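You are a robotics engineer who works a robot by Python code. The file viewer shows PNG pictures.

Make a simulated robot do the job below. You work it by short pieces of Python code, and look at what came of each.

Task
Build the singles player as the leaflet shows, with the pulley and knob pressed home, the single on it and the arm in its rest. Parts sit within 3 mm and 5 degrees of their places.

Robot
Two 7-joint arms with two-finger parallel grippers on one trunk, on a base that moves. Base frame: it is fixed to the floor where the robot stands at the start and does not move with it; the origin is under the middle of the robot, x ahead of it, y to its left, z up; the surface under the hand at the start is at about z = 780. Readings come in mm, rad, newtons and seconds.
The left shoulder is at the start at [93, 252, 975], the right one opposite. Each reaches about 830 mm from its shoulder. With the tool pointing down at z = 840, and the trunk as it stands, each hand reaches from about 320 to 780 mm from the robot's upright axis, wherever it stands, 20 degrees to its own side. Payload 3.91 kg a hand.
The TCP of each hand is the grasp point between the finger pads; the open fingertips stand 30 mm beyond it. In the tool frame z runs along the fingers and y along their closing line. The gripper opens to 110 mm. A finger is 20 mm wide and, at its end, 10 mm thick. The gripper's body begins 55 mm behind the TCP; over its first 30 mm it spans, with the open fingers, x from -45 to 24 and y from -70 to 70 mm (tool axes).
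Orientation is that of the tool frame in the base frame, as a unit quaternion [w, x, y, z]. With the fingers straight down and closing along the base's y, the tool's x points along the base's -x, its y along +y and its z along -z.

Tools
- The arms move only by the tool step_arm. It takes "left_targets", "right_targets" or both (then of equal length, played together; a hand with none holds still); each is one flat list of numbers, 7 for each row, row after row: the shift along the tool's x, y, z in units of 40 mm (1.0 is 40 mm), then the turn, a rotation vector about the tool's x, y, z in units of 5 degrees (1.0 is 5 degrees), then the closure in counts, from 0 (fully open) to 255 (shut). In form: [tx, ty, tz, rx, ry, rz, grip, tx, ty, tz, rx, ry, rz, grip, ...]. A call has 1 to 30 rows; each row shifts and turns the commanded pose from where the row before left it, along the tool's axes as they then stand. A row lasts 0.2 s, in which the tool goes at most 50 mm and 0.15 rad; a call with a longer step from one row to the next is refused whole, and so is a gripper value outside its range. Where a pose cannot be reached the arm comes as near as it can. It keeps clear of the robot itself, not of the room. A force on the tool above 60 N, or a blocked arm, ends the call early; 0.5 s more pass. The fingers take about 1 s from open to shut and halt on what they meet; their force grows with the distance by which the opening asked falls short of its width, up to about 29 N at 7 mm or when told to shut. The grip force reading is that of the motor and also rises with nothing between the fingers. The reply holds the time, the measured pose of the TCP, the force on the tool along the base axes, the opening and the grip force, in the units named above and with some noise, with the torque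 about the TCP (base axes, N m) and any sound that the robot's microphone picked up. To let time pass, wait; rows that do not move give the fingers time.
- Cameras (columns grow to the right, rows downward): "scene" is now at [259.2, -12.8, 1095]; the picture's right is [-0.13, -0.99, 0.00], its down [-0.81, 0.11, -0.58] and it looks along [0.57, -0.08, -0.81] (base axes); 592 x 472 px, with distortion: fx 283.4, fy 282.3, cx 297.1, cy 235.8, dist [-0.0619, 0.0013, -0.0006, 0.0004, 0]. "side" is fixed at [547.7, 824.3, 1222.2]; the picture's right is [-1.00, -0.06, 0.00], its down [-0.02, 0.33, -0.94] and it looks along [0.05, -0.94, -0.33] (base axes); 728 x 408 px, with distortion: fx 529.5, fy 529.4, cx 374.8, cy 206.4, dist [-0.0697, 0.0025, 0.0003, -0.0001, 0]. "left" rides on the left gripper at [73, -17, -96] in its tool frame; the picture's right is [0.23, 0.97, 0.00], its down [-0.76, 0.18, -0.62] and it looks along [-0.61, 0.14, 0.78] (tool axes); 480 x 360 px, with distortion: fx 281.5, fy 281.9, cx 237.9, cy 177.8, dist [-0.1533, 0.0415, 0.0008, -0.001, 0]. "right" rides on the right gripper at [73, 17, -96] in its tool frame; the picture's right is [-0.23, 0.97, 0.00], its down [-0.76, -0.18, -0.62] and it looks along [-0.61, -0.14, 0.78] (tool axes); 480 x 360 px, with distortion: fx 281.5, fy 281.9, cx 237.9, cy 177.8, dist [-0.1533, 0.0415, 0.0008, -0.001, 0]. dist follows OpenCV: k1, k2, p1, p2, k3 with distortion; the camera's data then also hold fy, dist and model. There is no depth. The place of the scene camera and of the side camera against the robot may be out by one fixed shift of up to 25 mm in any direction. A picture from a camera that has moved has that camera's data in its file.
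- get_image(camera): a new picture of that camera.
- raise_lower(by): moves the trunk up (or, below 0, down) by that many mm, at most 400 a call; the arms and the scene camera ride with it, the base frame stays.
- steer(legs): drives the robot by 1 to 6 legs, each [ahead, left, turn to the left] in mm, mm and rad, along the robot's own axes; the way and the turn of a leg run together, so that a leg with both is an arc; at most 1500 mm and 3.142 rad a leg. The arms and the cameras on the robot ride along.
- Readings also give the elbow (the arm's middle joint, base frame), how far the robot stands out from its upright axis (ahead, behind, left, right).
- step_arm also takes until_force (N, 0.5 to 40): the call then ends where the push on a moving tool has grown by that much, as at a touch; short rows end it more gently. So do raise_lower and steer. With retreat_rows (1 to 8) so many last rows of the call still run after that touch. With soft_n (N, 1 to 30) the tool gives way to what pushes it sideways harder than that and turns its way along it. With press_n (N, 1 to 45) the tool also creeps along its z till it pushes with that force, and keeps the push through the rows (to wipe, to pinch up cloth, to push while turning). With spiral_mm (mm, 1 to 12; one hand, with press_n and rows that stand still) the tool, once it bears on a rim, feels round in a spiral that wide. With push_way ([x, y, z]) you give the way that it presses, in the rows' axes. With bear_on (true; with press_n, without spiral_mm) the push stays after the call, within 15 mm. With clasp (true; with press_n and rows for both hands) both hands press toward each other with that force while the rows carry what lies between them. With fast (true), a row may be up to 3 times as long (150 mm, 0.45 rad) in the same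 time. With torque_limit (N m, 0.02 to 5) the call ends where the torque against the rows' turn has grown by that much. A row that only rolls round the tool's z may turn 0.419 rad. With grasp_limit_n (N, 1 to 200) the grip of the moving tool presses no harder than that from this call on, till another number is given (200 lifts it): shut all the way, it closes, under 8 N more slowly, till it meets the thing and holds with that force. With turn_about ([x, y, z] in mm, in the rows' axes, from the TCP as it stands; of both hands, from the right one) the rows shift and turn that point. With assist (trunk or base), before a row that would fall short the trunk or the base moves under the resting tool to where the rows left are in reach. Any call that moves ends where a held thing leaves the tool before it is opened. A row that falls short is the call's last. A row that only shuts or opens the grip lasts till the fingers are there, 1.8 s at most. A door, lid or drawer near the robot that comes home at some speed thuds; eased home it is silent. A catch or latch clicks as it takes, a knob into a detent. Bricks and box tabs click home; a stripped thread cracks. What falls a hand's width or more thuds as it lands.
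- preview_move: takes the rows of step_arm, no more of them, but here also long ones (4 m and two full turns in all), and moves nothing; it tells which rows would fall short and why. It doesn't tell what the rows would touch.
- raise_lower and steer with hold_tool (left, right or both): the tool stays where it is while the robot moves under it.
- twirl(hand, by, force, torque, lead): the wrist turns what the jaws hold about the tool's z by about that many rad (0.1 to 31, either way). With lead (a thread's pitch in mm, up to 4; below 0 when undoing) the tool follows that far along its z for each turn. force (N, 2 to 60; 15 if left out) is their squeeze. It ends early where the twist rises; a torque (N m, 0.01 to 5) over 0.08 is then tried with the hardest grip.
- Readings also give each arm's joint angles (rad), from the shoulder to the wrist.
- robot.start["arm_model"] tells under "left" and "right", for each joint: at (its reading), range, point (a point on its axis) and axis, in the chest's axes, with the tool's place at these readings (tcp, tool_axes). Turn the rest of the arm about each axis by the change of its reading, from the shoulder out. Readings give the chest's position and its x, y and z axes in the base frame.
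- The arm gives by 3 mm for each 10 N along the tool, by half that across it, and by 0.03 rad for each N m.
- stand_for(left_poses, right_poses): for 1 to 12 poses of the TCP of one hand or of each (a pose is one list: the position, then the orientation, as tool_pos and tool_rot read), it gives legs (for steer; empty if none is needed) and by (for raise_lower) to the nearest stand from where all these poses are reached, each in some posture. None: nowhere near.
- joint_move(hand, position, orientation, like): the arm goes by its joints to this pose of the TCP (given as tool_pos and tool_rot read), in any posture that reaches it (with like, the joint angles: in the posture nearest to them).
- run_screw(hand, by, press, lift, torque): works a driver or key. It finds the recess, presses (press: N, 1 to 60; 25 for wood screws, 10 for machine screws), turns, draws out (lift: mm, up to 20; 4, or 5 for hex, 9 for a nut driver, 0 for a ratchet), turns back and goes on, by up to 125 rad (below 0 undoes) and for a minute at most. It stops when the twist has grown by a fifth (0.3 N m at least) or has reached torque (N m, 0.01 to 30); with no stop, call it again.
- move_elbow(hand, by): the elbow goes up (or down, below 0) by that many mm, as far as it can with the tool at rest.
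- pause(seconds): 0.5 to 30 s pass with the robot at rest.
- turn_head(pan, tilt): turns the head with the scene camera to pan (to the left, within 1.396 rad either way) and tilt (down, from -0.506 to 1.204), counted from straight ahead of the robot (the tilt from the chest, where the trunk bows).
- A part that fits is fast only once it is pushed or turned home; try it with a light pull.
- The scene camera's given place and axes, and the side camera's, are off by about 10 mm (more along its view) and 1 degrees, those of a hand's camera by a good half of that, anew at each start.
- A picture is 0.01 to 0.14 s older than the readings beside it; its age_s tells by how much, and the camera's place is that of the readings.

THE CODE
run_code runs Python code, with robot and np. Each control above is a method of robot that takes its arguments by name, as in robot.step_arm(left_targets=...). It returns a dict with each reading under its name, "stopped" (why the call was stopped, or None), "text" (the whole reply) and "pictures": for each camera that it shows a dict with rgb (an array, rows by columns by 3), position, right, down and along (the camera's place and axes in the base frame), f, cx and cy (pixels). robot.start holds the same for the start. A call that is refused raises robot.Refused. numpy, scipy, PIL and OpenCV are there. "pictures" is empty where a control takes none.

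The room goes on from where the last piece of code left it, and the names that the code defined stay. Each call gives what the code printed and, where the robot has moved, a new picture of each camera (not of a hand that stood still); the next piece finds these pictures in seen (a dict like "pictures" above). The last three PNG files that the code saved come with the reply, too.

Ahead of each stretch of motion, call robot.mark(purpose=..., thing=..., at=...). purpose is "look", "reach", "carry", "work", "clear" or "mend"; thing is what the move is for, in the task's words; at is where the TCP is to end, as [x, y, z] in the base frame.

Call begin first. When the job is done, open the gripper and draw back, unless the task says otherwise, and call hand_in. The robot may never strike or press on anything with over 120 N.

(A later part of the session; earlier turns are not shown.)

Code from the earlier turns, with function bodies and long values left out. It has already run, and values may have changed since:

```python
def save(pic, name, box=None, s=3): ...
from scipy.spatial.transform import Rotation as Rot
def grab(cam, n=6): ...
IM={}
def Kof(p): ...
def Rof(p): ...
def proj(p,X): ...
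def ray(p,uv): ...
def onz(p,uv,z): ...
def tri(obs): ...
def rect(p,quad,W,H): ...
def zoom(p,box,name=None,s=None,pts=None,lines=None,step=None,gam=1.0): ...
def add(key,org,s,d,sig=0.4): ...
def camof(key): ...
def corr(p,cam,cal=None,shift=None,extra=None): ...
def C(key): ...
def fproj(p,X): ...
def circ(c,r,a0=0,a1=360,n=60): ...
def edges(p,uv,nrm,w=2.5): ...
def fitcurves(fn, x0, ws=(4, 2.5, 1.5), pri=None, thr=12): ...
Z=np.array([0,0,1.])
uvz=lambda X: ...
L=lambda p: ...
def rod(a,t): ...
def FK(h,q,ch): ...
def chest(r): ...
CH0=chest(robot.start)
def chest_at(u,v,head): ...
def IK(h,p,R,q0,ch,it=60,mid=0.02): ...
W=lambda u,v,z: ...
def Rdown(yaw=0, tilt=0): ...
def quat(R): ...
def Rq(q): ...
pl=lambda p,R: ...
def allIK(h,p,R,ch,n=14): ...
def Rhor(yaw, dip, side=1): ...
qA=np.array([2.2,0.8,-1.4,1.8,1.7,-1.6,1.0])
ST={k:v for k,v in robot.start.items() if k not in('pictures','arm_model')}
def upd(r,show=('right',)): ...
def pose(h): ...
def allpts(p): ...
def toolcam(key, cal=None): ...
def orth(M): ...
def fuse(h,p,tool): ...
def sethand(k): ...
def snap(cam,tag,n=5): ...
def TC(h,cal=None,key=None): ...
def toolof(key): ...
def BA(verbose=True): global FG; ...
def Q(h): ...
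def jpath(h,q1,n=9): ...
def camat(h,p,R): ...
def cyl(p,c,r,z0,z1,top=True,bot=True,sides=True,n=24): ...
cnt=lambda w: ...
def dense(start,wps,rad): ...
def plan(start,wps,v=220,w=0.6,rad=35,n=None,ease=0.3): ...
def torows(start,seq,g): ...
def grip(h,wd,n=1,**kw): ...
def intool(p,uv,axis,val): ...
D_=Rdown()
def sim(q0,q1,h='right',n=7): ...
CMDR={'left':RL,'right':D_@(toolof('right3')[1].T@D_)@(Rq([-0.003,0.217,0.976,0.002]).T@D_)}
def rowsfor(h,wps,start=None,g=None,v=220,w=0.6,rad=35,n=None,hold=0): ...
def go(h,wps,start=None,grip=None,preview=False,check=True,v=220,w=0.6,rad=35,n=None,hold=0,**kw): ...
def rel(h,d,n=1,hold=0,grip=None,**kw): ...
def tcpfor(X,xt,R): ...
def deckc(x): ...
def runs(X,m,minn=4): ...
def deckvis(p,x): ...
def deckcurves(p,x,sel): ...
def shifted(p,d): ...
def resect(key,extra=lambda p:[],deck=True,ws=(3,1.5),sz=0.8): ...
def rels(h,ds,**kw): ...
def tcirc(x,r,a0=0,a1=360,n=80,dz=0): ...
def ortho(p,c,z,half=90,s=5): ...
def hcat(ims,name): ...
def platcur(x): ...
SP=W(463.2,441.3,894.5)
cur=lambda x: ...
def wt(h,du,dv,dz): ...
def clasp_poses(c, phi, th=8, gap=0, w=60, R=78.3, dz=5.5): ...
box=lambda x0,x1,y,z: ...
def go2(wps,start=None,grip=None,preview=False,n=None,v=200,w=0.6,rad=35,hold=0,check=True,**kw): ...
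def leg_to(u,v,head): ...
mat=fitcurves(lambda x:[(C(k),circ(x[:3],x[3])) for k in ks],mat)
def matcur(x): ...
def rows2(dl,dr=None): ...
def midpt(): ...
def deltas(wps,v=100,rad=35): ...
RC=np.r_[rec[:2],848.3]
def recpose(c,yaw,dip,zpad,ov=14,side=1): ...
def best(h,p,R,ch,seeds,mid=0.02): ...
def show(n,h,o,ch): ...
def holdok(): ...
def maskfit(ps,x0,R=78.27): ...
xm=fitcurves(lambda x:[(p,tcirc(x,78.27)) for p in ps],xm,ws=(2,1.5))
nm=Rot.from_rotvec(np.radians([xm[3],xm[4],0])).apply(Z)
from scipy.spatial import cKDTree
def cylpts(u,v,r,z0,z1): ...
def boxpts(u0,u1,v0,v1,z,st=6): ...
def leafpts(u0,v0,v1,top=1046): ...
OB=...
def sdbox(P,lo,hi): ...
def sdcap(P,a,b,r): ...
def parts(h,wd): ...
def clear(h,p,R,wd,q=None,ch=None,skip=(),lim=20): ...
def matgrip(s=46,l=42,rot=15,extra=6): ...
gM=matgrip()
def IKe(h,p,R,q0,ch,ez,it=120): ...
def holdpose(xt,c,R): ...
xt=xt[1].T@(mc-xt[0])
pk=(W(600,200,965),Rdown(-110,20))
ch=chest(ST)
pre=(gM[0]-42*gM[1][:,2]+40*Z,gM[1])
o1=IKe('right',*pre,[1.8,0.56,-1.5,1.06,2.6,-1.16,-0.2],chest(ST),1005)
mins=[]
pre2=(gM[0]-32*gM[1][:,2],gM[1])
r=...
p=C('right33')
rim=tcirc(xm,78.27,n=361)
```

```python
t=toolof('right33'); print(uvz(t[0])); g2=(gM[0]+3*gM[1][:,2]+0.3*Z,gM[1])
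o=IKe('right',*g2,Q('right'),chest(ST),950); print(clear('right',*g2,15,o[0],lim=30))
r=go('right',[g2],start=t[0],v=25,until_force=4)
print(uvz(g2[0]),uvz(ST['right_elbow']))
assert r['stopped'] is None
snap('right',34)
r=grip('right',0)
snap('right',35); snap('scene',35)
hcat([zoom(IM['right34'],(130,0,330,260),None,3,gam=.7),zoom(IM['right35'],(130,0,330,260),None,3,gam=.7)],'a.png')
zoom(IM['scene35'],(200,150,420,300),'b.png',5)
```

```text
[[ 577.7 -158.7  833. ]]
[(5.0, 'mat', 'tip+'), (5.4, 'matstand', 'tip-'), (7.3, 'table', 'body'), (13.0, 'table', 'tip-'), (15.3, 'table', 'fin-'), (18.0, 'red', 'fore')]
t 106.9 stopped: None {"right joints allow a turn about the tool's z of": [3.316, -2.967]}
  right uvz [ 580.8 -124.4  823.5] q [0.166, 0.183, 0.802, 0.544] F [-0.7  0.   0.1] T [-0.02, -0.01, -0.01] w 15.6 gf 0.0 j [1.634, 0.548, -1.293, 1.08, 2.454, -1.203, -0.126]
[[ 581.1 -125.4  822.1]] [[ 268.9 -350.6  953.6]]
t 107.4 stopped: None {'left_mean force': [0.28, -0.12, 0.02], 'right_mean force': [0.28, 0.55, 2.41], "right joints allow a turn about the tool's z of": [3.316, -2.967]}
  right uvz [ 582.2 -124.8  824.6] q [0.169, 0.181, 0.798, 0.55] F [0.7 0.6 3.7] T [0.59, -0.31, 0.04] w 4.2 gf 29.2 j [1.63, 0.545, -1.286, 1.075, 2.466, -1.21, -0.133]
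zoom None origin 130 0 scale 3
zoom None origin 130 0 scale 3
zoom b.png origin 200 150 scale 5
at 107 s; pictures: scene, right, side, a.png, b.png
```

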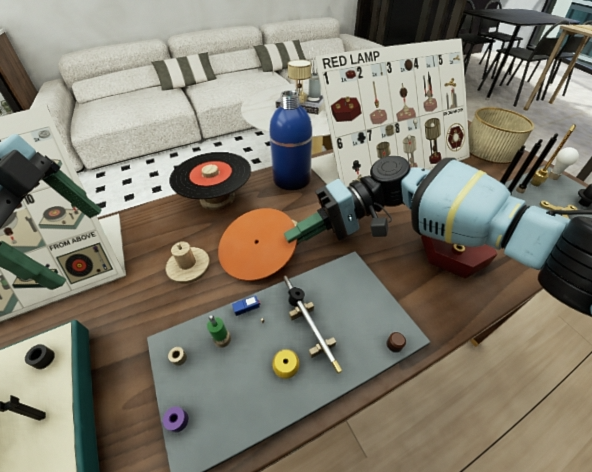

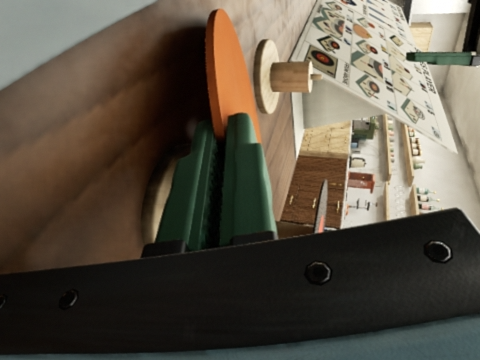

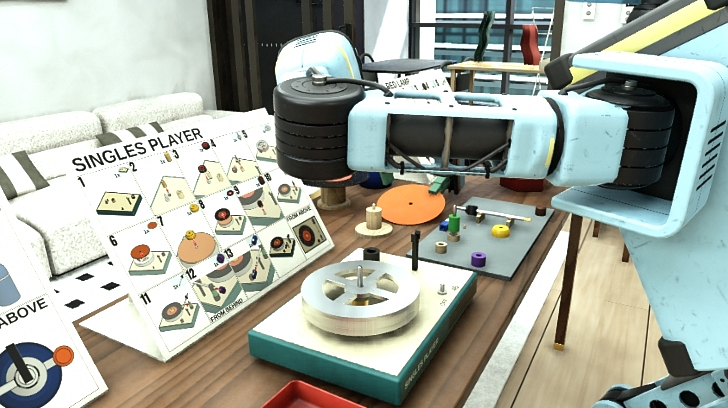

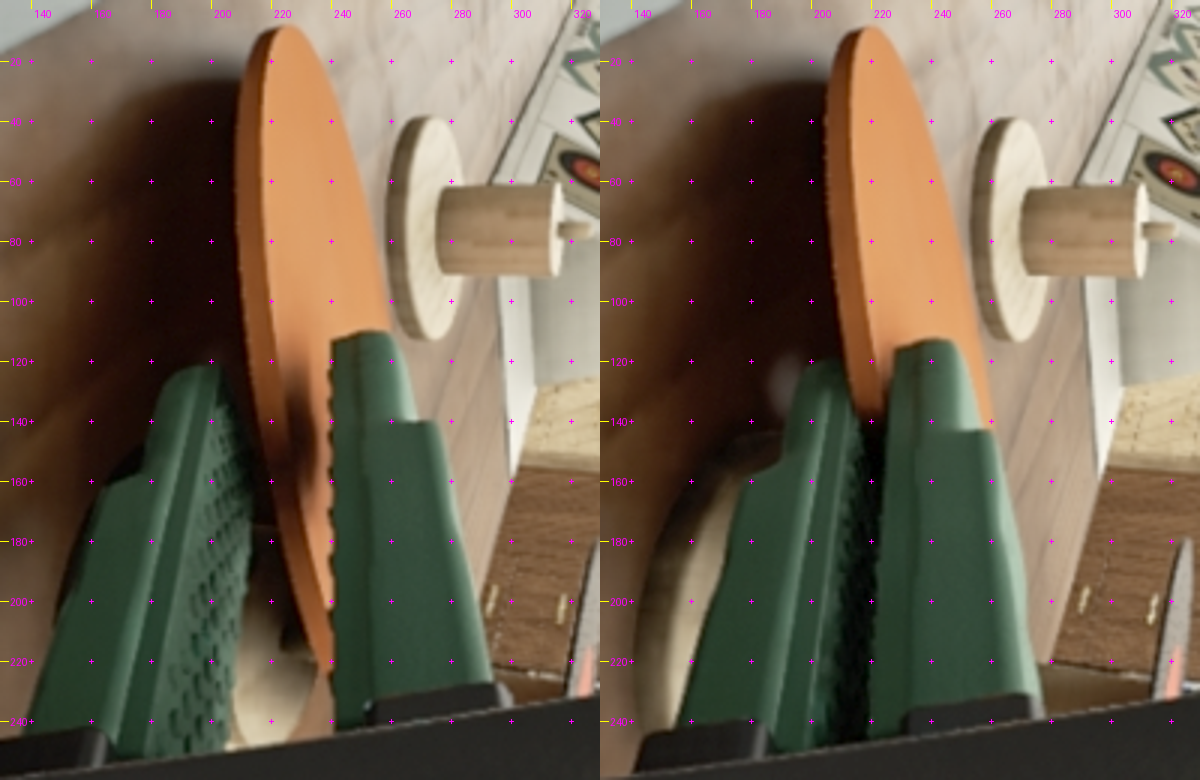

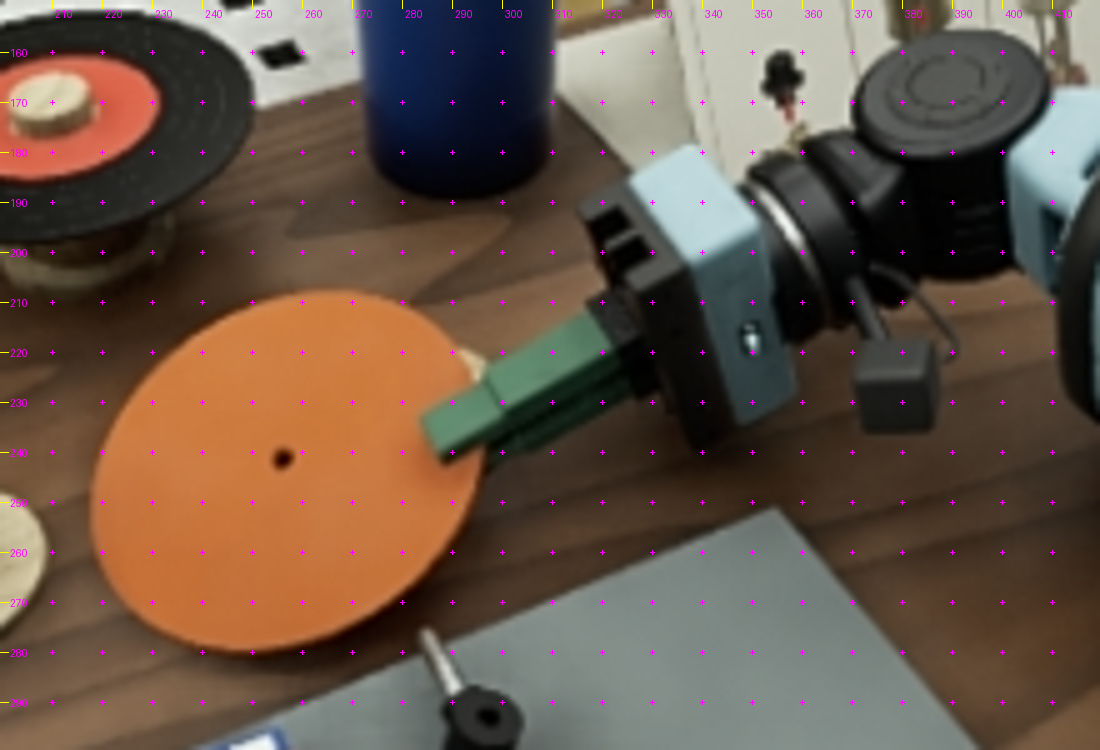

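```python
robot.mark(purpose='carry',thing='mat',at=holdpose(xt,[*SP[:2],872],Rhor(30,4.5))[0].tolist())
p0=g2[0]; Rl=Rhor(85,12)
r=go('right',[(p0+45*Z,gM[1]),(p0+135*Z,Rl)],start=p0,v=80,w=0.25)
print(uvz(ST['right_elbow']))
for c in('scene','right','left'): snap(c,36)
t=toolof('right36'); 
def disc(x,R_,a0=0,a1=360,n=80,dy=0):
    # disc in tool frame: normal ~ tool y ; x=(cx,cy,cz,rx,rz)
    a=np.radians(np.linspace(a0,a1,n)); L=np.c_[R_*np.sin(a),0*a+dy,R_*np.cos(a)]
    return np.array(x[:3])+L@Rot.from_rotvec(np.radians([x[3],0,x[4]])).as_matrix().T
def tow(t,L): return t[0]+L@t[1].T
T=TC('right',key='right36'); ps=[C('scene36'),C('left36')]
cur=lambda x:[(T,disc(x,78.27,-10,115,60)),(ps[0],tow(t,disc(x,78.27,-170,125,80)))]
xd=fitcurves(cur,[-28.7,1.5,82,0,0],ws=(8,5,3,1.5))
zoom(T,(130,0,330,260),'a.png',3,lines=[fproj(T,disc(xd,78.27)),fproj(T,disc(xd,78.27,dy=-4))])
zoom(ps[0],(150,60,450,260),'b.png',4,lines=[fproj(ps[0],tow(t,disc(xd,78.27)))])
```

```text
t 110.1 stopped: None {"right joints allow a turn about the tool's z of": [2.967, -3.316]}
  right uvz [ 580.9 -125.2  957.4] q [0.162, 0.2, 0.751, 0.608] F [ 0.4 -0.3 -0.7] T [-0.03, 0.03, 0.01] w 3.3 gf 28.7 j [1.696, 0.607, -1.1, 1.246, 2.492, -1.241, 0.176]
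[[ 263.3 -368.5  982.8]]
fit [-26.86   0.58  82.05  -0.72   0.15] n 124 mad 0.2
zoom a.png origin 130 0 scale 3
zoom b.png origin 150 60 scale 4
at 110 s; pictures: scene, right, side, a.png, b.png
```

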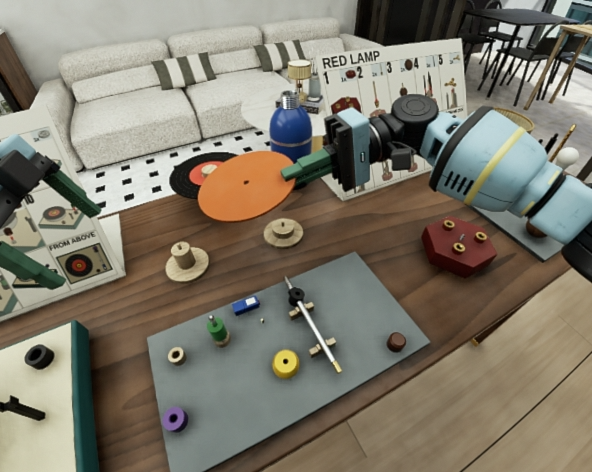

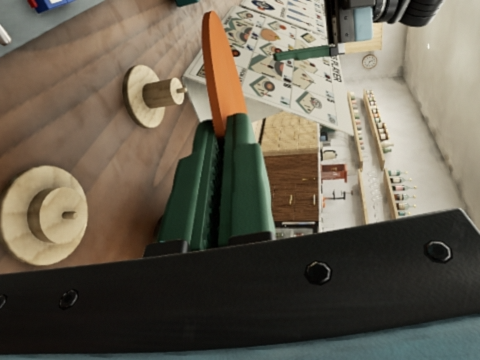

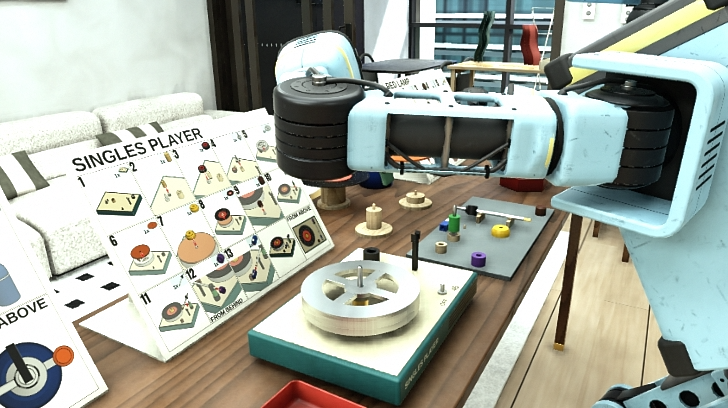

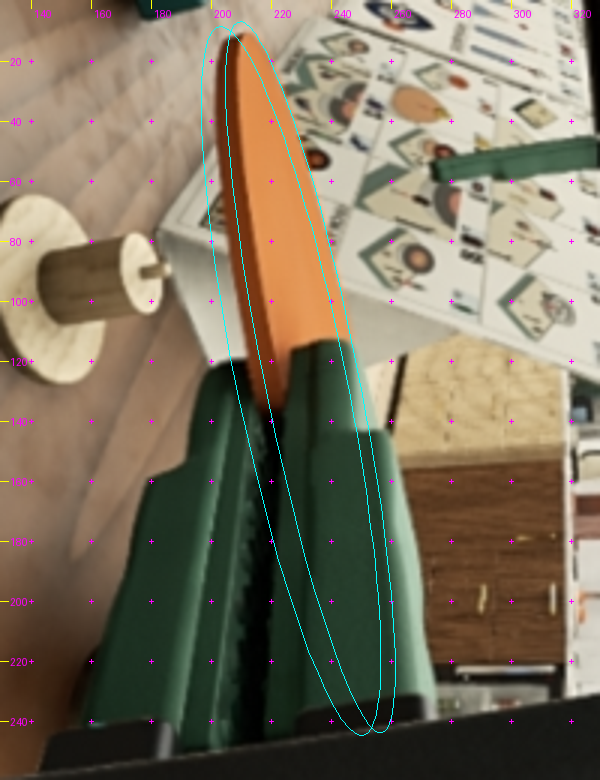

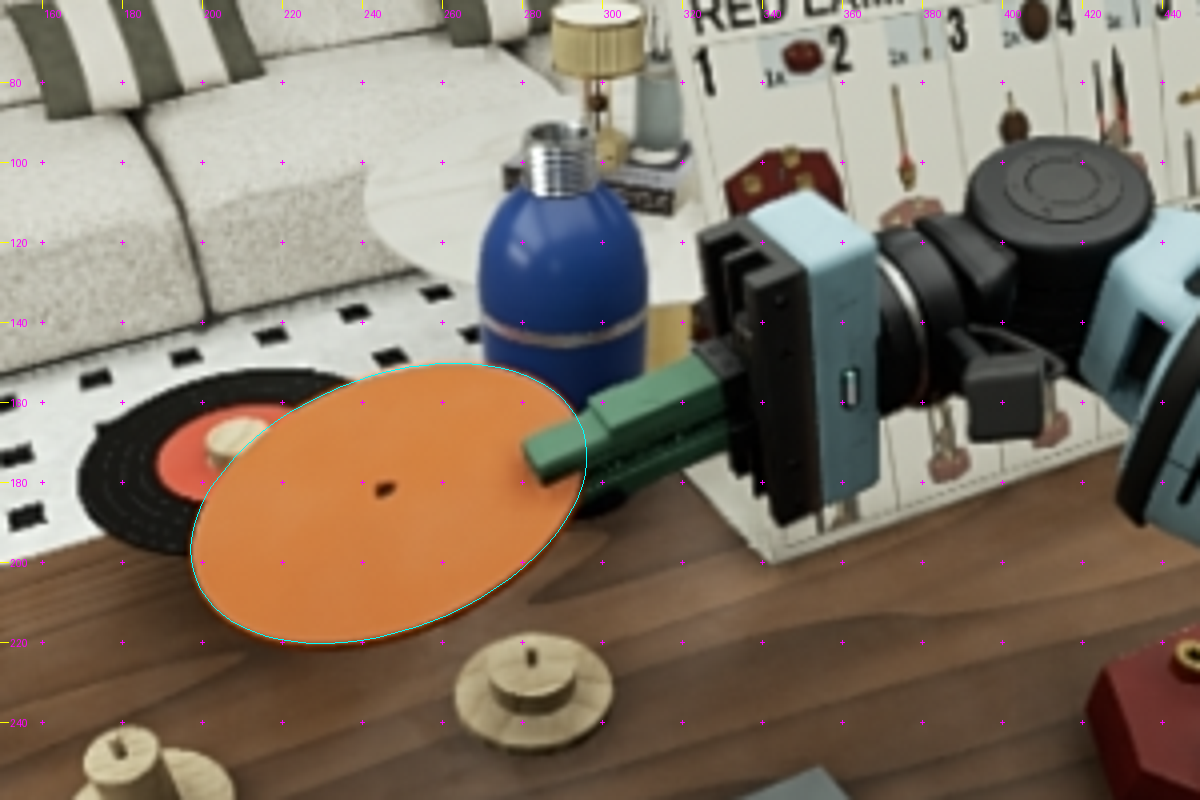

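```python
OB.pop('mat')
def heading(): cR=chest(ST)[1]; return np.arctan2(-cR[0,1],cR[1,1])
def setCH():
    global CH0
    h=heading(); x,y,_=ST['robot x, y, heading']; cp_,cR=chest(ST); CH0=(rod(Z,-h)@(cp_-np.array([x,y,0])),rod(Z,-h)@cR); CH0[0][1]=0
setCH(); print(CH0[0])
xt=np.array([-28,0,82.])
def simpath(h,q,seq,ch,wd,every=3,skip=(),lim=30):
    for i,(p,R) in enumerate(seq):
        o=IK(h,p,R,q,ch,it=15,mid=0); q=o[0]
        if i%every==0 or i==len(seq)-1: show(str(i),h,o,ch); print('       ',clear(h,p,R,wd,q,ch,skip,lim)[:3])
    return q
for st in[(-100,400,-21),(-80,430,-25)]:
    ch=chest_at(*st); P_,R_,_,_=FK('right',Q('right'),ch); print(st,'mat centre',uvz(P_+R_@xt),'left',uvz(FK('left',Q('left'),ch)[0]))
    wps=[holdpose(xt,[*SP[:2],950],Rhor(65,10)),holdpose(xt,[*SP[:2],935],Rhor(32,6)),holdpose(xt,[*SP[:2],872],Rhor(32,5))]
    q=simpath('right',Q('right'),plan((P_,R_),wps,v=120,w=.4),ch,4,4)
    o=IK('right',W(463,441,945),D_,qA,ch); show('adapP','right',o,ch)
    o=IKe('right',*recpose(RC,5,7,848),[1.5,.8,-.6,1.2,.6,-.4,1.9],ch,950); show('rec','right',o,ch)
```

```text
[  56.64244602    0.         1095.3       ]
(-100, 400, -21) mat centre [[501.1 422.8 942.1]] left [[406.4 649.9 967.3]]
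   0 [ 1.69  0.62 -1.1   1.27  2.49 -1.22  0.19] 0.0 0.37 elbow [270.   2. 981.] wrist [535. 158. 999.]
        []
   4 [ 1.61  0.79 -1.13  1.69  2.39 -0.74  0.39] 0.0 0.48 elbow [234. -48. 975.] wrist [453. 169. 998.]
        [(24.0, 'rest', 'body')]
   8 [ 2.01  0.92 -1.74  2.07  1.97  0.01  0.99] 0.0 0.44 elbow [ 231.  -77. 1058.] wrist [357. 198. 996.]
        []
   12 [ 2.44  0.65 -2.32  2.29  2.58  0.8   0.68] 0.0 0.23 elbow [ 273.  -10. 1157.] wrist [282. 246. 985.]
        []
   16 [ 2.3   0.41 -2.25  2.32  2.84  1.37  0.55] 0.0 0.03 elbow [ 311.   66. 1126.] wrist [227. 309. 956.]
        []
   20 [ 2.14  0.33 -2.3   2.22  2.73  1.49  0.57] 0.0 0.13 elbow [ 319.   91. 1075.] wrist [219. 321. 896.]
        [(-1.2, 'platter', 'tip-'), (15.7, 'deck', 'body')]
   adapP [ 2.22  0.12 -1.58  1.25  1.67 -1.61  1.2 ] 0.0 0.4 elbow [ 323.  166. 1121.] wrist [ 463.  441. 1135.]
   rec [ 1.48  0.79 -1.03  0.91  1.39  0.09  1.38] 0.0 0.87 elbow [219. -50. 950.] wrist [518. -47. 875.]
(-80, 430, -25) mat centre [[521.2 410.8 942.1]] left [[442.6 644.  967.3]]
   0 [ 1.69  0.62 -1.1   1.27  2.49 -1.21  0.19] 0.0 0.37 elbow [261.   7. 980.] wrist [536. 145. 999.]
        []
   4 [ 1.61  0.81 -1.14  1.74  2.37 -0.7   0.41] 0.0 0.49 elbow [218. -44. 976.] wrist [444. 165. 998.]
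        [(24.2, 'rest', 'body')]
   8 [ 2.23  0.88 -2.02  2.15  2.04  0.2   0.99] 0.0 0.36 elbow [ 226.  -62. 1100.] wrist [339. 205. 995.]
        []
   12 [ 2.42  0.61 -2.32  2.35  2.61  0.9   0.63] 0.0 0.17 elbow [ 271.    4. 1153.] wrist [267. 260. 980.]
        []
   16 [ 2.21  0.37 -2.26  2.34  2.76  1.45  0.52] 0.0 0.1 elbow [ 312.   78. 1098.] wrist [219. 321. 933.]
        [(28.6, 'platter', 'fin-')]
   19 [ 2.12  0.35 -2.31  2.26  2.67  1.46  0.55] 0.0 0.2 elbow [ 314.   85. 1070.] wrist [219. 321. 896.]
        [(-1.2, 'platter', 'tip-'), (15.7, 'deck', 'body')]
   adapP [ 2.23  0.13 -1.58  1.33  1.68 -1.6   1.21] 0.0 0.41 elbow [ 326.  165. 1123.] wrist [ 463.  441. 1135.]
   rec [ 1.51  0.74 -1.05  0.85  0.62  0.1   2.13] 0.0 0.81 elbow [220. -28. 950.] wrist [518. -47. 875.]
at 110 s; pictures: none, as the robot has not moved
```

```python
def heldclear(P_,R_,pts,skip=()):
    X=P_+pts@R_.T; return min((round(float(cKDTree(v).query(X)[0].min()),1),k) for k,v in OB.items() if k not in skip)
matpts=np.concatenate([disc([*xt,0,0],r_,n=int(r_)+3) for r_ in np.linspace(2,78.3,10)])
for st in[(-100,400,-21),(-120,430,-22)]:
    ch=chest_at(*st); print(st)
    hv=holdpose(xt,[*SP[:2],940],Rhor(30,6)); fin=holdpose(xt,[*SP[:2],872],Rhor(30,5))
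    for ez in(800,830,870):
        o=IKe('right',*fin,[1.2,0.2,-1.0,2.25,-0.4,-1.3,2.4],ch,ez); show('fin','right',o,ch); print(clear('right',*fin,4,o[0],ch,lim=60)[:5])
    o=IKe('right',*hv,[1.2,0.2,-1.0,2.25,-0.4,-1.3,2.4],ch,860); show('hover','right',o,ch)
    for s in np.linspace(0,1,7):
        q=Q('right')+(o[0]-Q('right'))*s; P_,R_,_,_=FK('right',q,ch); print(round(s,2),uvz(P_)[0],'up',R_[2,1].round(2),heldclear(P_,R_,matpts),clear('right',P_,R_,4,q,ch,lim=100)[:2])
```

```text
(-100, 400, -21)
   fin [ 0.92  0.43 -1.05  2.21 -0.53 -0.93  2.56] 0.0 0.3 elbow [130.  49. 800.] wrist [215. 330. 896.]
[(-1.3, 'platter', 'tip-'), (18.1, 'deck', 'body'), (36.2, 'kshaft', 'bulge'), (47.7, 'table', 'body'), (50.1, 'spindle', 'tip+')]
   fin [ 1.09  0.5  -1.22  2.21 -0.56 -1.02  2.74] 0.0 0.26 elbow [169.  32. 830.] wrist [215. 330. 896.]
[(-1.3, 'platter', 'tip-'), (18.1, 'deck', 'body'), (36.2, 'kshaft', 'bulge'), (47.7, 'table', 'body'), (50.1, 'spindle', 'tip+')]
   fin [ 1.3   0.54 -1.43  2.21 -0.57 -1.13  2.93] 0.0 0.07 elbow [211.  22. 870.] wrist [215. 330. 896.]
[(-1.3, 'platter', 'tip-'), (18.1, 'deck', 'body'), (36.2, 'kshaft', 'bulge'), (47.7, 'table', 'body'), (50.1, 'spindle', 'tip+')]
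   hover [ 1.26  0.48 -1.19  2.33 -0.33 -1.21  2.65] 0.0 0.18 elbow [211.  41. 860.] wrist [215. 330. 968.]
0.0 [493.7 338.2 959.3] up 0.98 (39.7, 'spindle') [(39.1, 'rest', 'body'), (67.1, 'pillar', 'fore')]
0.17 [453.3 360.5 869.6] up 0.8 (0.7, 'deck') [(-14.9, 'rest', 'body'), (-5.6, 'platter', 'tip-')]
0.33 [433.6 368.7 809.6] up 0.58 (22.7, 'deck') [(-22.7, 'rest', 'body'), (-8.9, 'deck', 'fin-')]
0.5 [429.8 379.3 787.5] up 0.48 (40.1, 'deck') [(-25.5, 'table', 'tip-'), (-17.8, 'table', 'tip+')]
0.67 [428.3 398.3 806.5] up 0.6 (12.8, 'deck') [(-20.4, 'kshaft', 'body'), (-9.9, 'deck', 'fin+')]
0.83 [414.3 418.8 863.5] up 0.84 (0.9, 'deck') [(-8.9, 'platter', 'fin-'), (8.5, 'deck', 'tip-')]
1.0 [378.6 424.8 948.6] up 0.99 (44.4, 'spindle') [(49.0, 'table', 'elbow'), (62.5, 'platter', 'fin-')]
(-120, 430, -22)
   fin [ 0.88  0.46 -0.93  2.2  -0.43 -0.82  2.49] 0.0 0.32 elbow [ 94.  63. 800.] wrist [215. 330. 896.]
[(-1.3, 'platter', 'tip-'), (18.1, 'deck', 'body'), (36.2, 'kshaft', 'bulge'), (47.7, 'table', 'body'), (50.1, 'spindle', 'tip+')]
   fin [ 1.04  0.55 -1.11  2.2  -0.49 -0.9   2.69] 0.0 0.31 elbow [130.  41. 830.] wrist [215. 330. 896.]
[(-1.3, 'platter', 'tip-'), (18.1, 'deck', 'body'), (36.2, 'kshaft', 'bulge'), (47.7, 'table', 'body'), (50.1, 'spindle', 'tip+')]
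   fin [ 1.25  0.61 -1.33  2.2  -0.53 -1.    2.91] 0.0 0.1 elbow [169.  26. 870.] wrist [215. 330. 896.]
[(-1.3, 'platter', 'tip-'), (18.1, 'deck', 'body'), (36.2, 'kshaft', 'bulge'), (47.7, 'table', 'body'), (50.1, 'spindle', 'tip+')]
   hover [ 1.21  0.54 -1.09  2.32 -0.26 -1.09  2.6 ] 0.0 0.19 elbow [172.  44. 860.] wrist [215. 330. 968.]
0.0 [472.5 357.8 959.3] up 0.98 (44.8, 'spindle') [(23.2, 'rest', 'body'), (69.5, 'spindle', 'tip-')]
0.17 [438.7 377.1 874.3] up 0.82 (0.7, 'deck') [(-23.0, 'rest', 'body'), (-6.2, 'platter', 'fin-')]
0.33 [423.2 383.6 817.8] up 0.62 (14.0, 'deck') [(-12.7, 'rest', 'neck'), (-9.5, 'platter', 'fin+')]
0.5 [421.7 391.3 797.3] up 0.55 (30.9, 'deck') [(-15.4, 'table', 'tip-'), (-10.6, 'platter', 'body')]
0.67 [422.1 405.2 815.2] up 0.65 (6.2, 'deck') [(-16.1, 'kshaft', 'body'), (-9.5, 'deck', 'fin-')]
0.83 [410.9 420.4 868.6] up 0.86 (1.0, 'deck') [(-9.6, 'platter', 'fin-'), (13.9, 'kshaft', 'body')]
1.0 [378.6 424.8 948.6] up 0.99 (44.4, 'spindle') [(62.5, 'platter', 'fin-'), (64.0, 'spindle', 'tip-')]
at 110 s; pictures: none, as the robot has not moved
```

```python
def drive(u,v,head,**kw):
    h0=heading(); r=upd(robot.steer(legs=[leg_to(u,v,head)],**kw),('left','right')); print(ST['robot x, y, heading'],uvz([*ST['robot x, y, heading'][:2],0]))
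    for h in CMDR:
        if kw.get('hold_tool') not in(h,'both'): CMDR[h]=rod(Z,heading()-h0)@CMDR[h]
    return r
robot.mark(purpose='carry',thing='mat',at=holdpose(xt,[*SP[:2],872],Rhor(32,5))[0].tolist())
r=drive(-110,400,-22)
for c in('scene','right','left','side'): snap(c,37)
for dip in(10,20):
    wps=[holdpose(xt,[*SP[:2],950],Rhor(68,dip)),holdpose(xt,[*SP[:2],930],Rhor(34,6)),holdpose(xt,[*SP[:2],905],Rhor(34,5))]
    go('right',wps,v=120,w=.4,preview=True)
    simpath('right',Q('right'),plan(pose('right'),wps,v=120,w=.4),chest(ST),4,4)
```

```text
t 113.0 stopped: None {}
  left uvz [400.5 636.1 966.4] q [0.091, 0.841, 0.513, -0.148] F [-0.7  0.6  0.2] T [0.01, 0.0, 0.01] w 110.1 gf 0.0 j [2.154, 0.881, -1.45, 1.738, -1.269, 1.473, 2.349]
  right uvz [482.2 322.6 958.1] q [0.064, 0.08, 0.773, 0.625] F [-0.1 -0.5 -0.8] T [-0.01, -0.01, 0.02] w 3.3 gf 29.3 j [1.696, 0.607, -1.1, 1.246, 2.492, -1.241, 0.176]
[69.1, 403.6, -0.385] [[-107.9  395.     0. ]]
19 rows: every row is in reach
   0 [ 1.69  0.62 -1.1   1.27  2.49 -1.21  0.19] 0.0 0.37 elbow [253. -10. 979.] wrist [521. 142. 998.]
        []
   4 [ 1.62  0.78 -1.14  1.69  2.38 -0.72  0.4 ] 0.0 0.49 elbow [220. -54. 974.] wrist [440. 161. 998.]
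        [(23.6, 'rest', 'body')]
   8 [ 2.09  0.87 -1.83  2.05  2.    0.08  1.01] 0.0 0.47 elbow [ 227.  -74. 1071.] wrist [348. 199. 994.]
        []
   12 [ 2.42  0.59 -2.3   2.24  2.6   0.83  0.68] 0.0 0.26 elbow [ 267.   -4. 1153.] wrist [276. 251. 978.]
        []
   16 [ 2.27  0.37 -2.24  2.26  2.83  1.36  0.55] 0.0 0.03 elbow [ 300.   67. 1118.] wrist [224. 312. 946.]
        []
   18 [ 2.23  0.35 -2.26  2.24  2.78  1.38  0.57] 0.0 0.08 elbow [ 302.   71. 1104.] wrist [223. 313. 929.]
        [(26.2, 'platter', 'fin-')]
20 rows: every row is in reach
   0 [ 1.69  0.62 -1.1   1.27  2.49 -1.22  0.19] 0.0 0.37 elbow [253. -10. 980.] wrist [521. 143. 999.]
        []
   4 [ 1.7   0.78 -1.19  1.67  2.33 -0.76  0.49] 0.0 0.54 elbow [228. -53. 991.] wrist [ 445.  164. 1017.]
        []
   8 [ 2.14  0.86 -1.78  2.03  1.52 -0.14  1.56] 0.0 0.48 elbow [ 230.  -72. 1085.] wrist [ 358.  204. 1031.]
        []
   12 [ 1.55  0.75 -1.21  2.24  0.39 -0.67  2.4 ] 0.0 0.28 elbow [215. -47. 953.] wrist [ 287.  249. 1007.]
        []
   16 [ 1.25  0.54 -1.13  2.28 -0.18 -0.98  2.57] 0.0 0.23 elbow [189.  11. 865.] wrist [233. 301. 962.]
        []
   19 [ 1.14  0.5  -1.14  2.24 -0.37 -0.96  2.63] 0.0 0.28 elbow [168.  22. 840.] wrist [223. 313. 929.]
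        [(26.2, 'platter', 'fin-')]
at 113 s; pictures: scene, right, left, side
```

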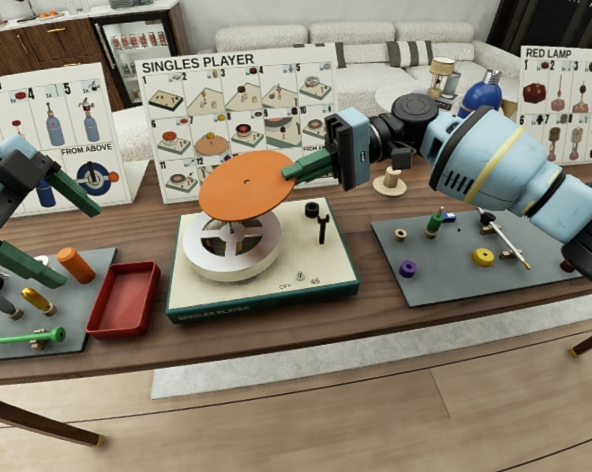

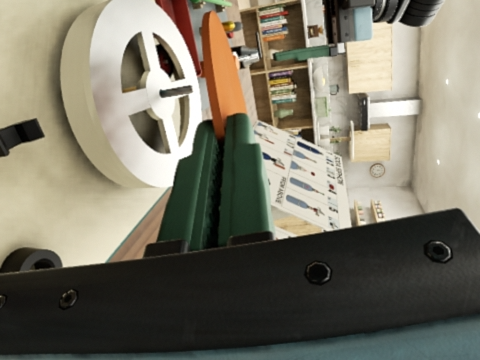

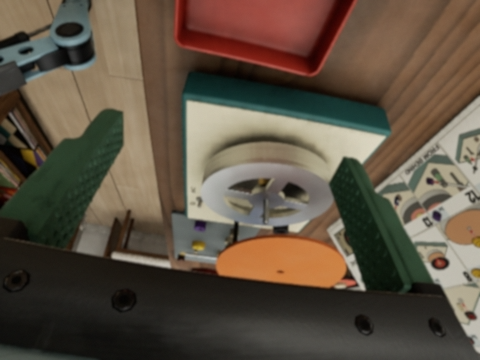

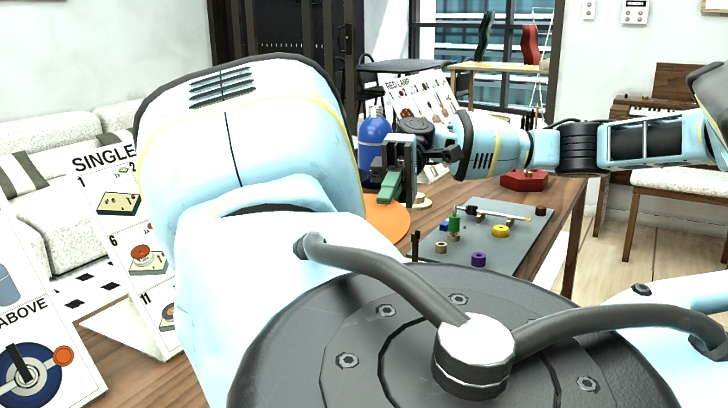

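```python
RM=Rhor(34,5)
wps=[holdpose(xt,[*SP[:2],950],Rhor(68,24)),holdpose(xt,[*SP[:2],930],Rhor(34,7)),holdpose(xt,[*SP[:2],905],RM)]
r=go('right',wps,v=110,w=.35,hold=2); print(uvz(wps[-1][0]),quat(RM),uvz(ST['right_elbow']))
for c in('scene','right','left'): snap(c,38)
resect('scene38'); resect('left38'); t=toolof('right38'); T=TC('right',key='right38')
ps=[C('scene38'),C('left38'),C('right38')]
c0=t[0]+t[1]@np.array([-28,1.3,82.]); n0=t[1][:,1]; x0=[*c0,np.degrees(-n0[1]),np.degrees(n0[0])]; print(uvz(c0))
cur=lambda x:[(ps[0],tcirc(x,78.27,-140,140)),(ps[1],tcirc(x,78.27,-150,150))]
x1=fitcurves(cur,x0,ws=(3,1.5,1)); print(uvz(x1[:3]),x0[3:])
spl=lambda p:[fproj(p,o) for _,o in cyl(p,SP,3.3,864,894.5)]+[fproj(p,circ([*SP[:2],864],80.4))]
for p,box,nm_,s in zip(ps,((165,170,320,300),(170,130,370,280),(100,0,330,260)),'abc',(7,6,4)):
    zoom(p,box,nm_+'.png',s,lines=[fproj(p,tcirc(x1,78.27)),fproj(p,tcirc(x1,4.3))]+spl(p))
```

```text
t 118.2 stopped: None {'left_mean force': [0.08, 0.04, 0.25], 'right_mean force': [0.17, -0.61, 0.27], "right joints allow a turn about the tool's z of": [1.571, -6.283]}
  right uvz [380.4 420.4 911.6] q [0.438, 0.478, 0.562, 0.514] F [-0.1  0.5  0. ] T [0.01, 0.06, -0.03] w 3.3 gf 29.1 j [1.127, 0.49, -1.126, 2.232, -0.363, -0.949, 2.608]
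[[379.8 418.8 912.1]] [0.4387607418069741, 0.4788233274694105, 0.5606300852121217, 0.5137228241719115] [[164.5  22.3 834.6]]
[(1, 69), (2, 10), (2, 32), (3, 49)]
fit [-0.08 -0.54  0.28] n 190 mad 0.1
shift uvz [[ 0.2 -0.5  0.3]]
[(2, 70), (3, 7), (3, 4), (3, 6)]
fit [ 0.09 -1.33  0.42] n 117 mad 0.13
shift uvz [[ 0.6 -1.2  0.4]]
[[463.9 442.4 905.1]]
fit [606.29 204.18 904.63  -0.91   4.76] n 137 mad 0.16
[[463.2 441.3 904.6]] [np.float64(-0.7749212218298843), np.float64(5.018940816866666)]
zoom a.png origin 165 170 scale 7
zoom b.png origin 170 130 scale 6
zoom c.png origin 100 0 scale 4
at 118 s; pictures: scene, right, side, a.png, b.png, c.png
```

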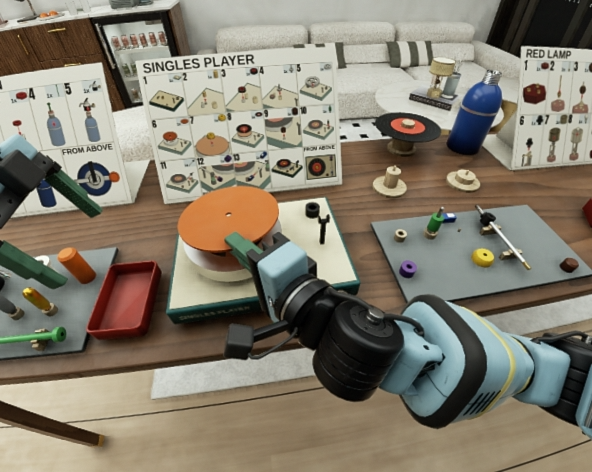

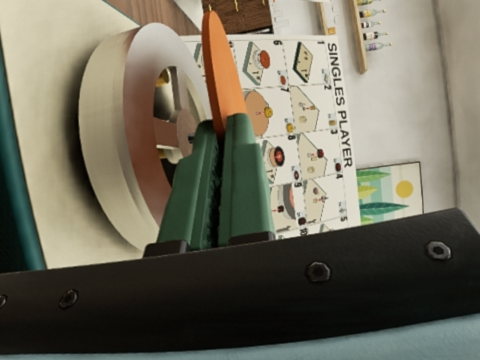

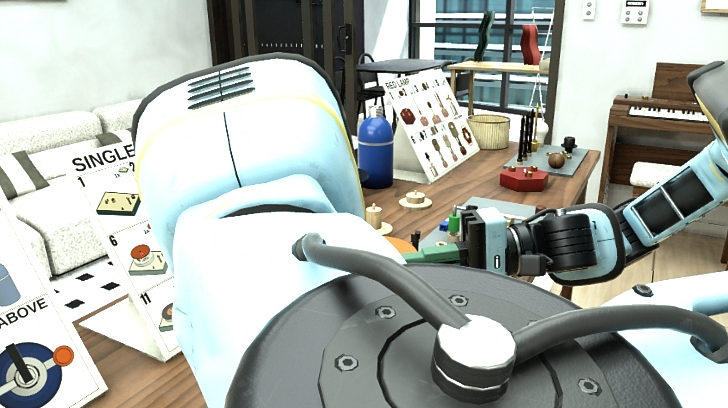

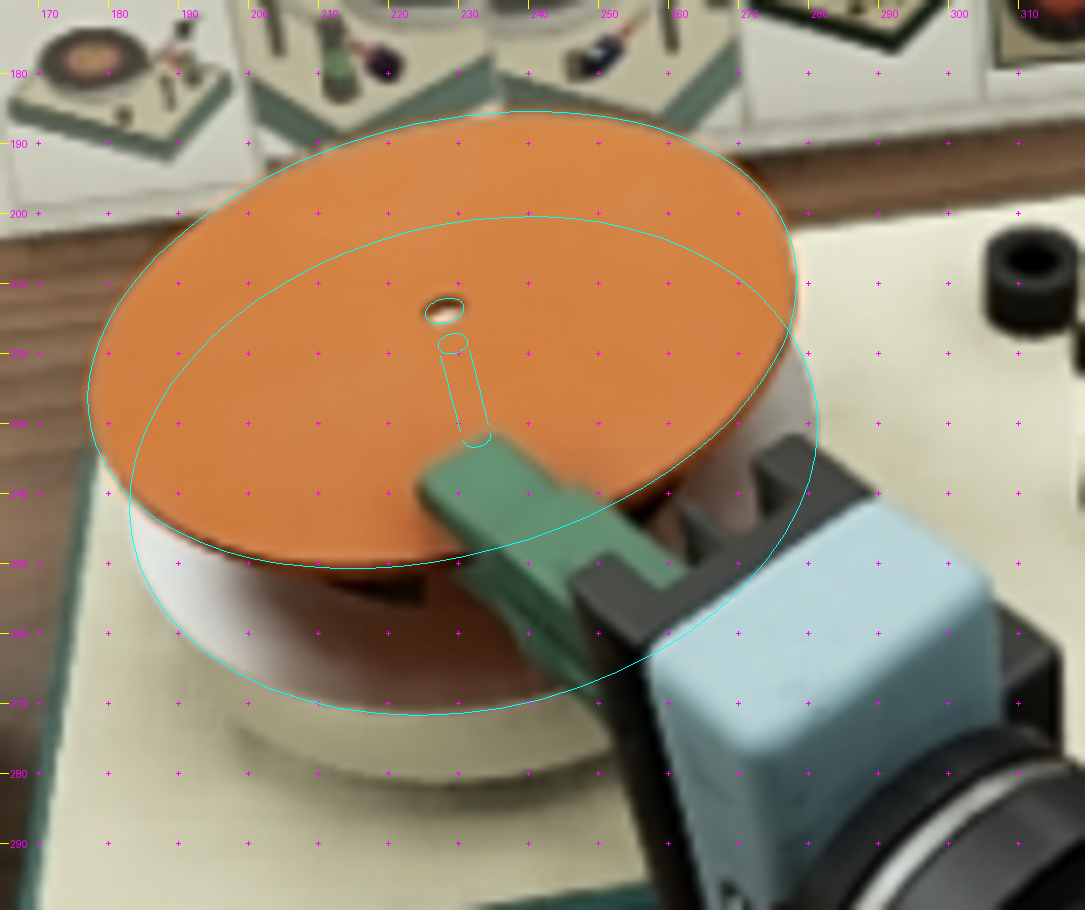

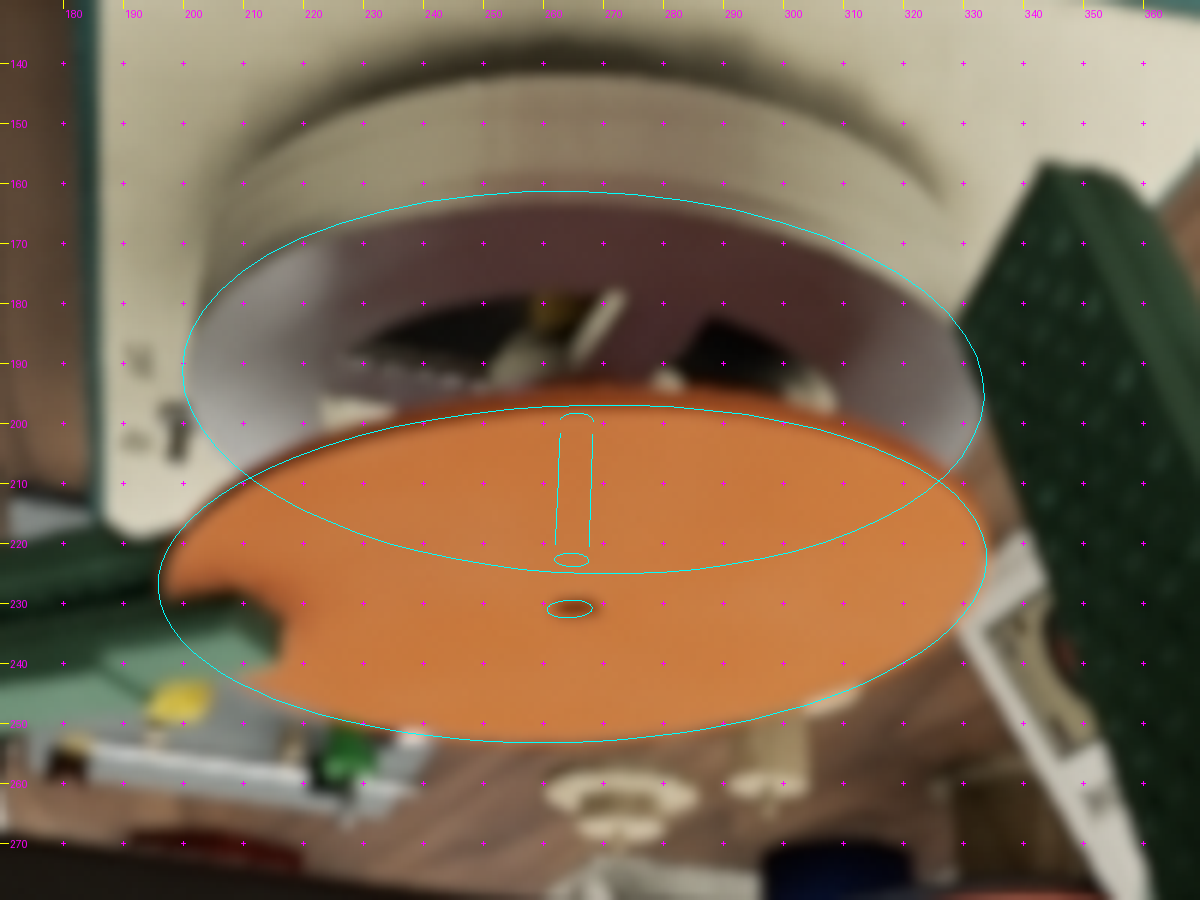

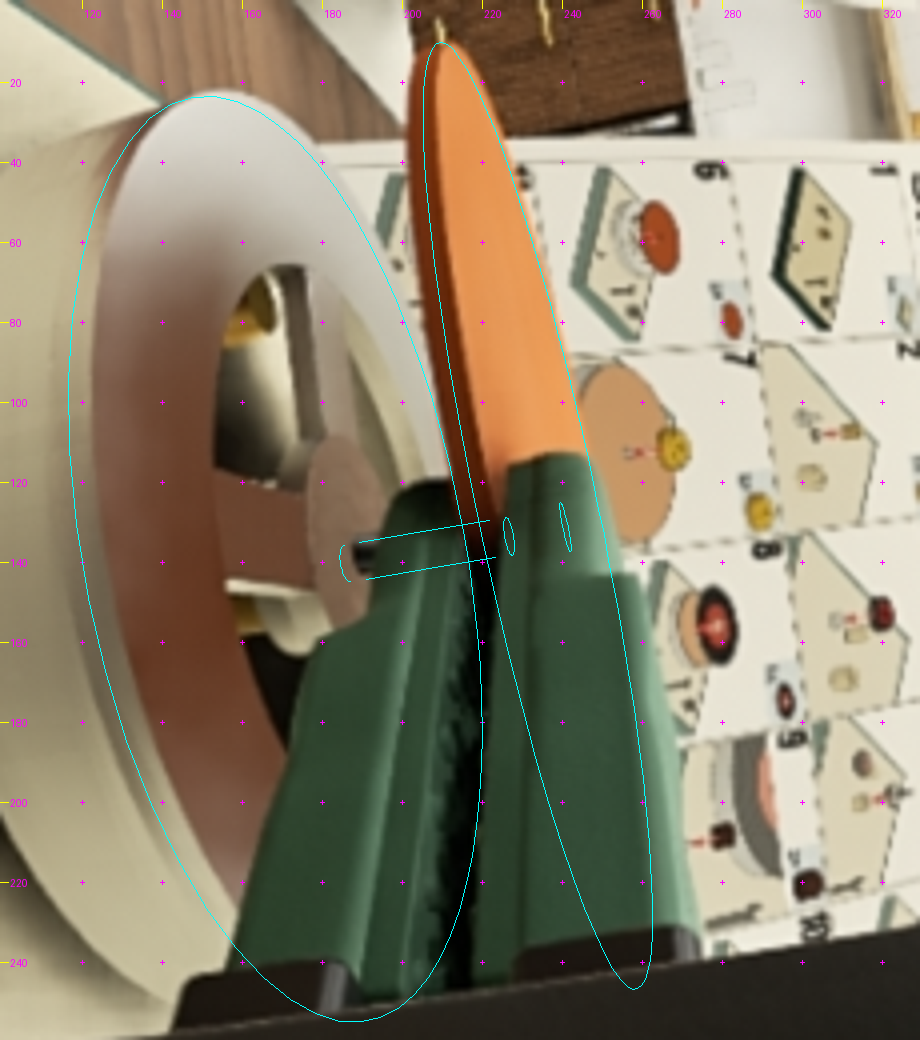

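```python
for k in('scene25','left25','right25','left37','scene37','right37','right38'): resect(k)
sets={'25':[('scene25',0,360),('side26',0,360),('left25',10,110),('right25',-160,-50)],'37':[('scene37',60,240),('left37',0,360),('right37',130,330)],'38':[('scene38',60,200),('left38',-20,150),('right38',100,210)]}
for n,S in sets.items():
    x=fitcurves(lambda x:[(C(k),tcirc(x,80.4,a,b)) for k,a,b in S],[*SP[:2],865,0,0],ws=(5,3,1.5)); print(n,uvz(x[:3]),x[3:].round(2))
p=C('right37'); zoom(p,(120,50,220,130),'a.png',10,lines=spl(p))
p=C('right38'); t=toolof('right38'); print(uvz(t[0]),t[1].T@(x1[:3]-t[0])); zoom(p,(100,0,330,260),'c.png',4,lines=[fproj(p,tcirc(x1,78.27)),fproj(p,tcirc(x1,4.3))]+spl(p))
p=C('left37'); zoom(p,(225,175,305,240),'b.png',10,lines=spl(p))
```

```text
[(0, 5), (1, 10), (1, 46), (2, 70), (3, 70)]
fit [-0.18 -0.08  0.25] n 226 mad 0.1
shift uvz [[-0.1 -0.2  0.2]]
[(0, 18), (2, 19), (2, 5), (2, 10), (3, 70)]
fit [-0.06 -0.23 -0.09] n 152 mad 0.1
shift uvz [[ 0.  -0.2 -0.1]]
[(0, 15), (0, 30), (2, 41)]
fit [-0.41  0.17  1.3 ] n 116 mad 0.1
shift uvz [[-0.4 -0.   1.3]]
[(2, 70), (3, 70)]
fit [ 0.57 -1.27  0.23] n 170 mad 0.14
shift uvz [[ 1.1 -0.9  0.2]]
[(1, 58), (2, 70), (3, 70)]
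fit [-0.09 -0.42  0.3 ] n 228 mad 0.09
shift uvz [[ 0.1 -0.4  0.3]]
[(0, 7)]
fit [-0.29  0.12 -0.16] n 37 mad 0.05
shift uvz [[-0.3 -0.  -0.2]]
[(2, 24)]
fit [ 0.  0. -0.] n 30 mad 0.0
shift uvz [[-0.  0. -0.]]
fit [605.82 204.85 866.1    0.36   0.42] n 299 mad 0.19
25 [[462.5 441.7 866.1]] [0.36 0.42]
fit [604.52 204.57 867.04  -0.77   1.05] n 176 mad 0.24
37 [[461.4 440.9 867. ]] [-0.77  1.05]
fit [605.39 204.11 867.32  -0.69   0.75] n 212 mad 0.21
38 [[462.4 440.8 867.3]] [-0.69  0.75]
zoom a.png origin 120 50 scale 10
[[380.6 419.6 911.1]] [-28.52757617   0.69103312  80.80202906]
zoom c.png origin 100 0 scale 4
zoom b.png origin 225 175 scale 10
at 118 s; pictures: a.png, c.png, b.png
```

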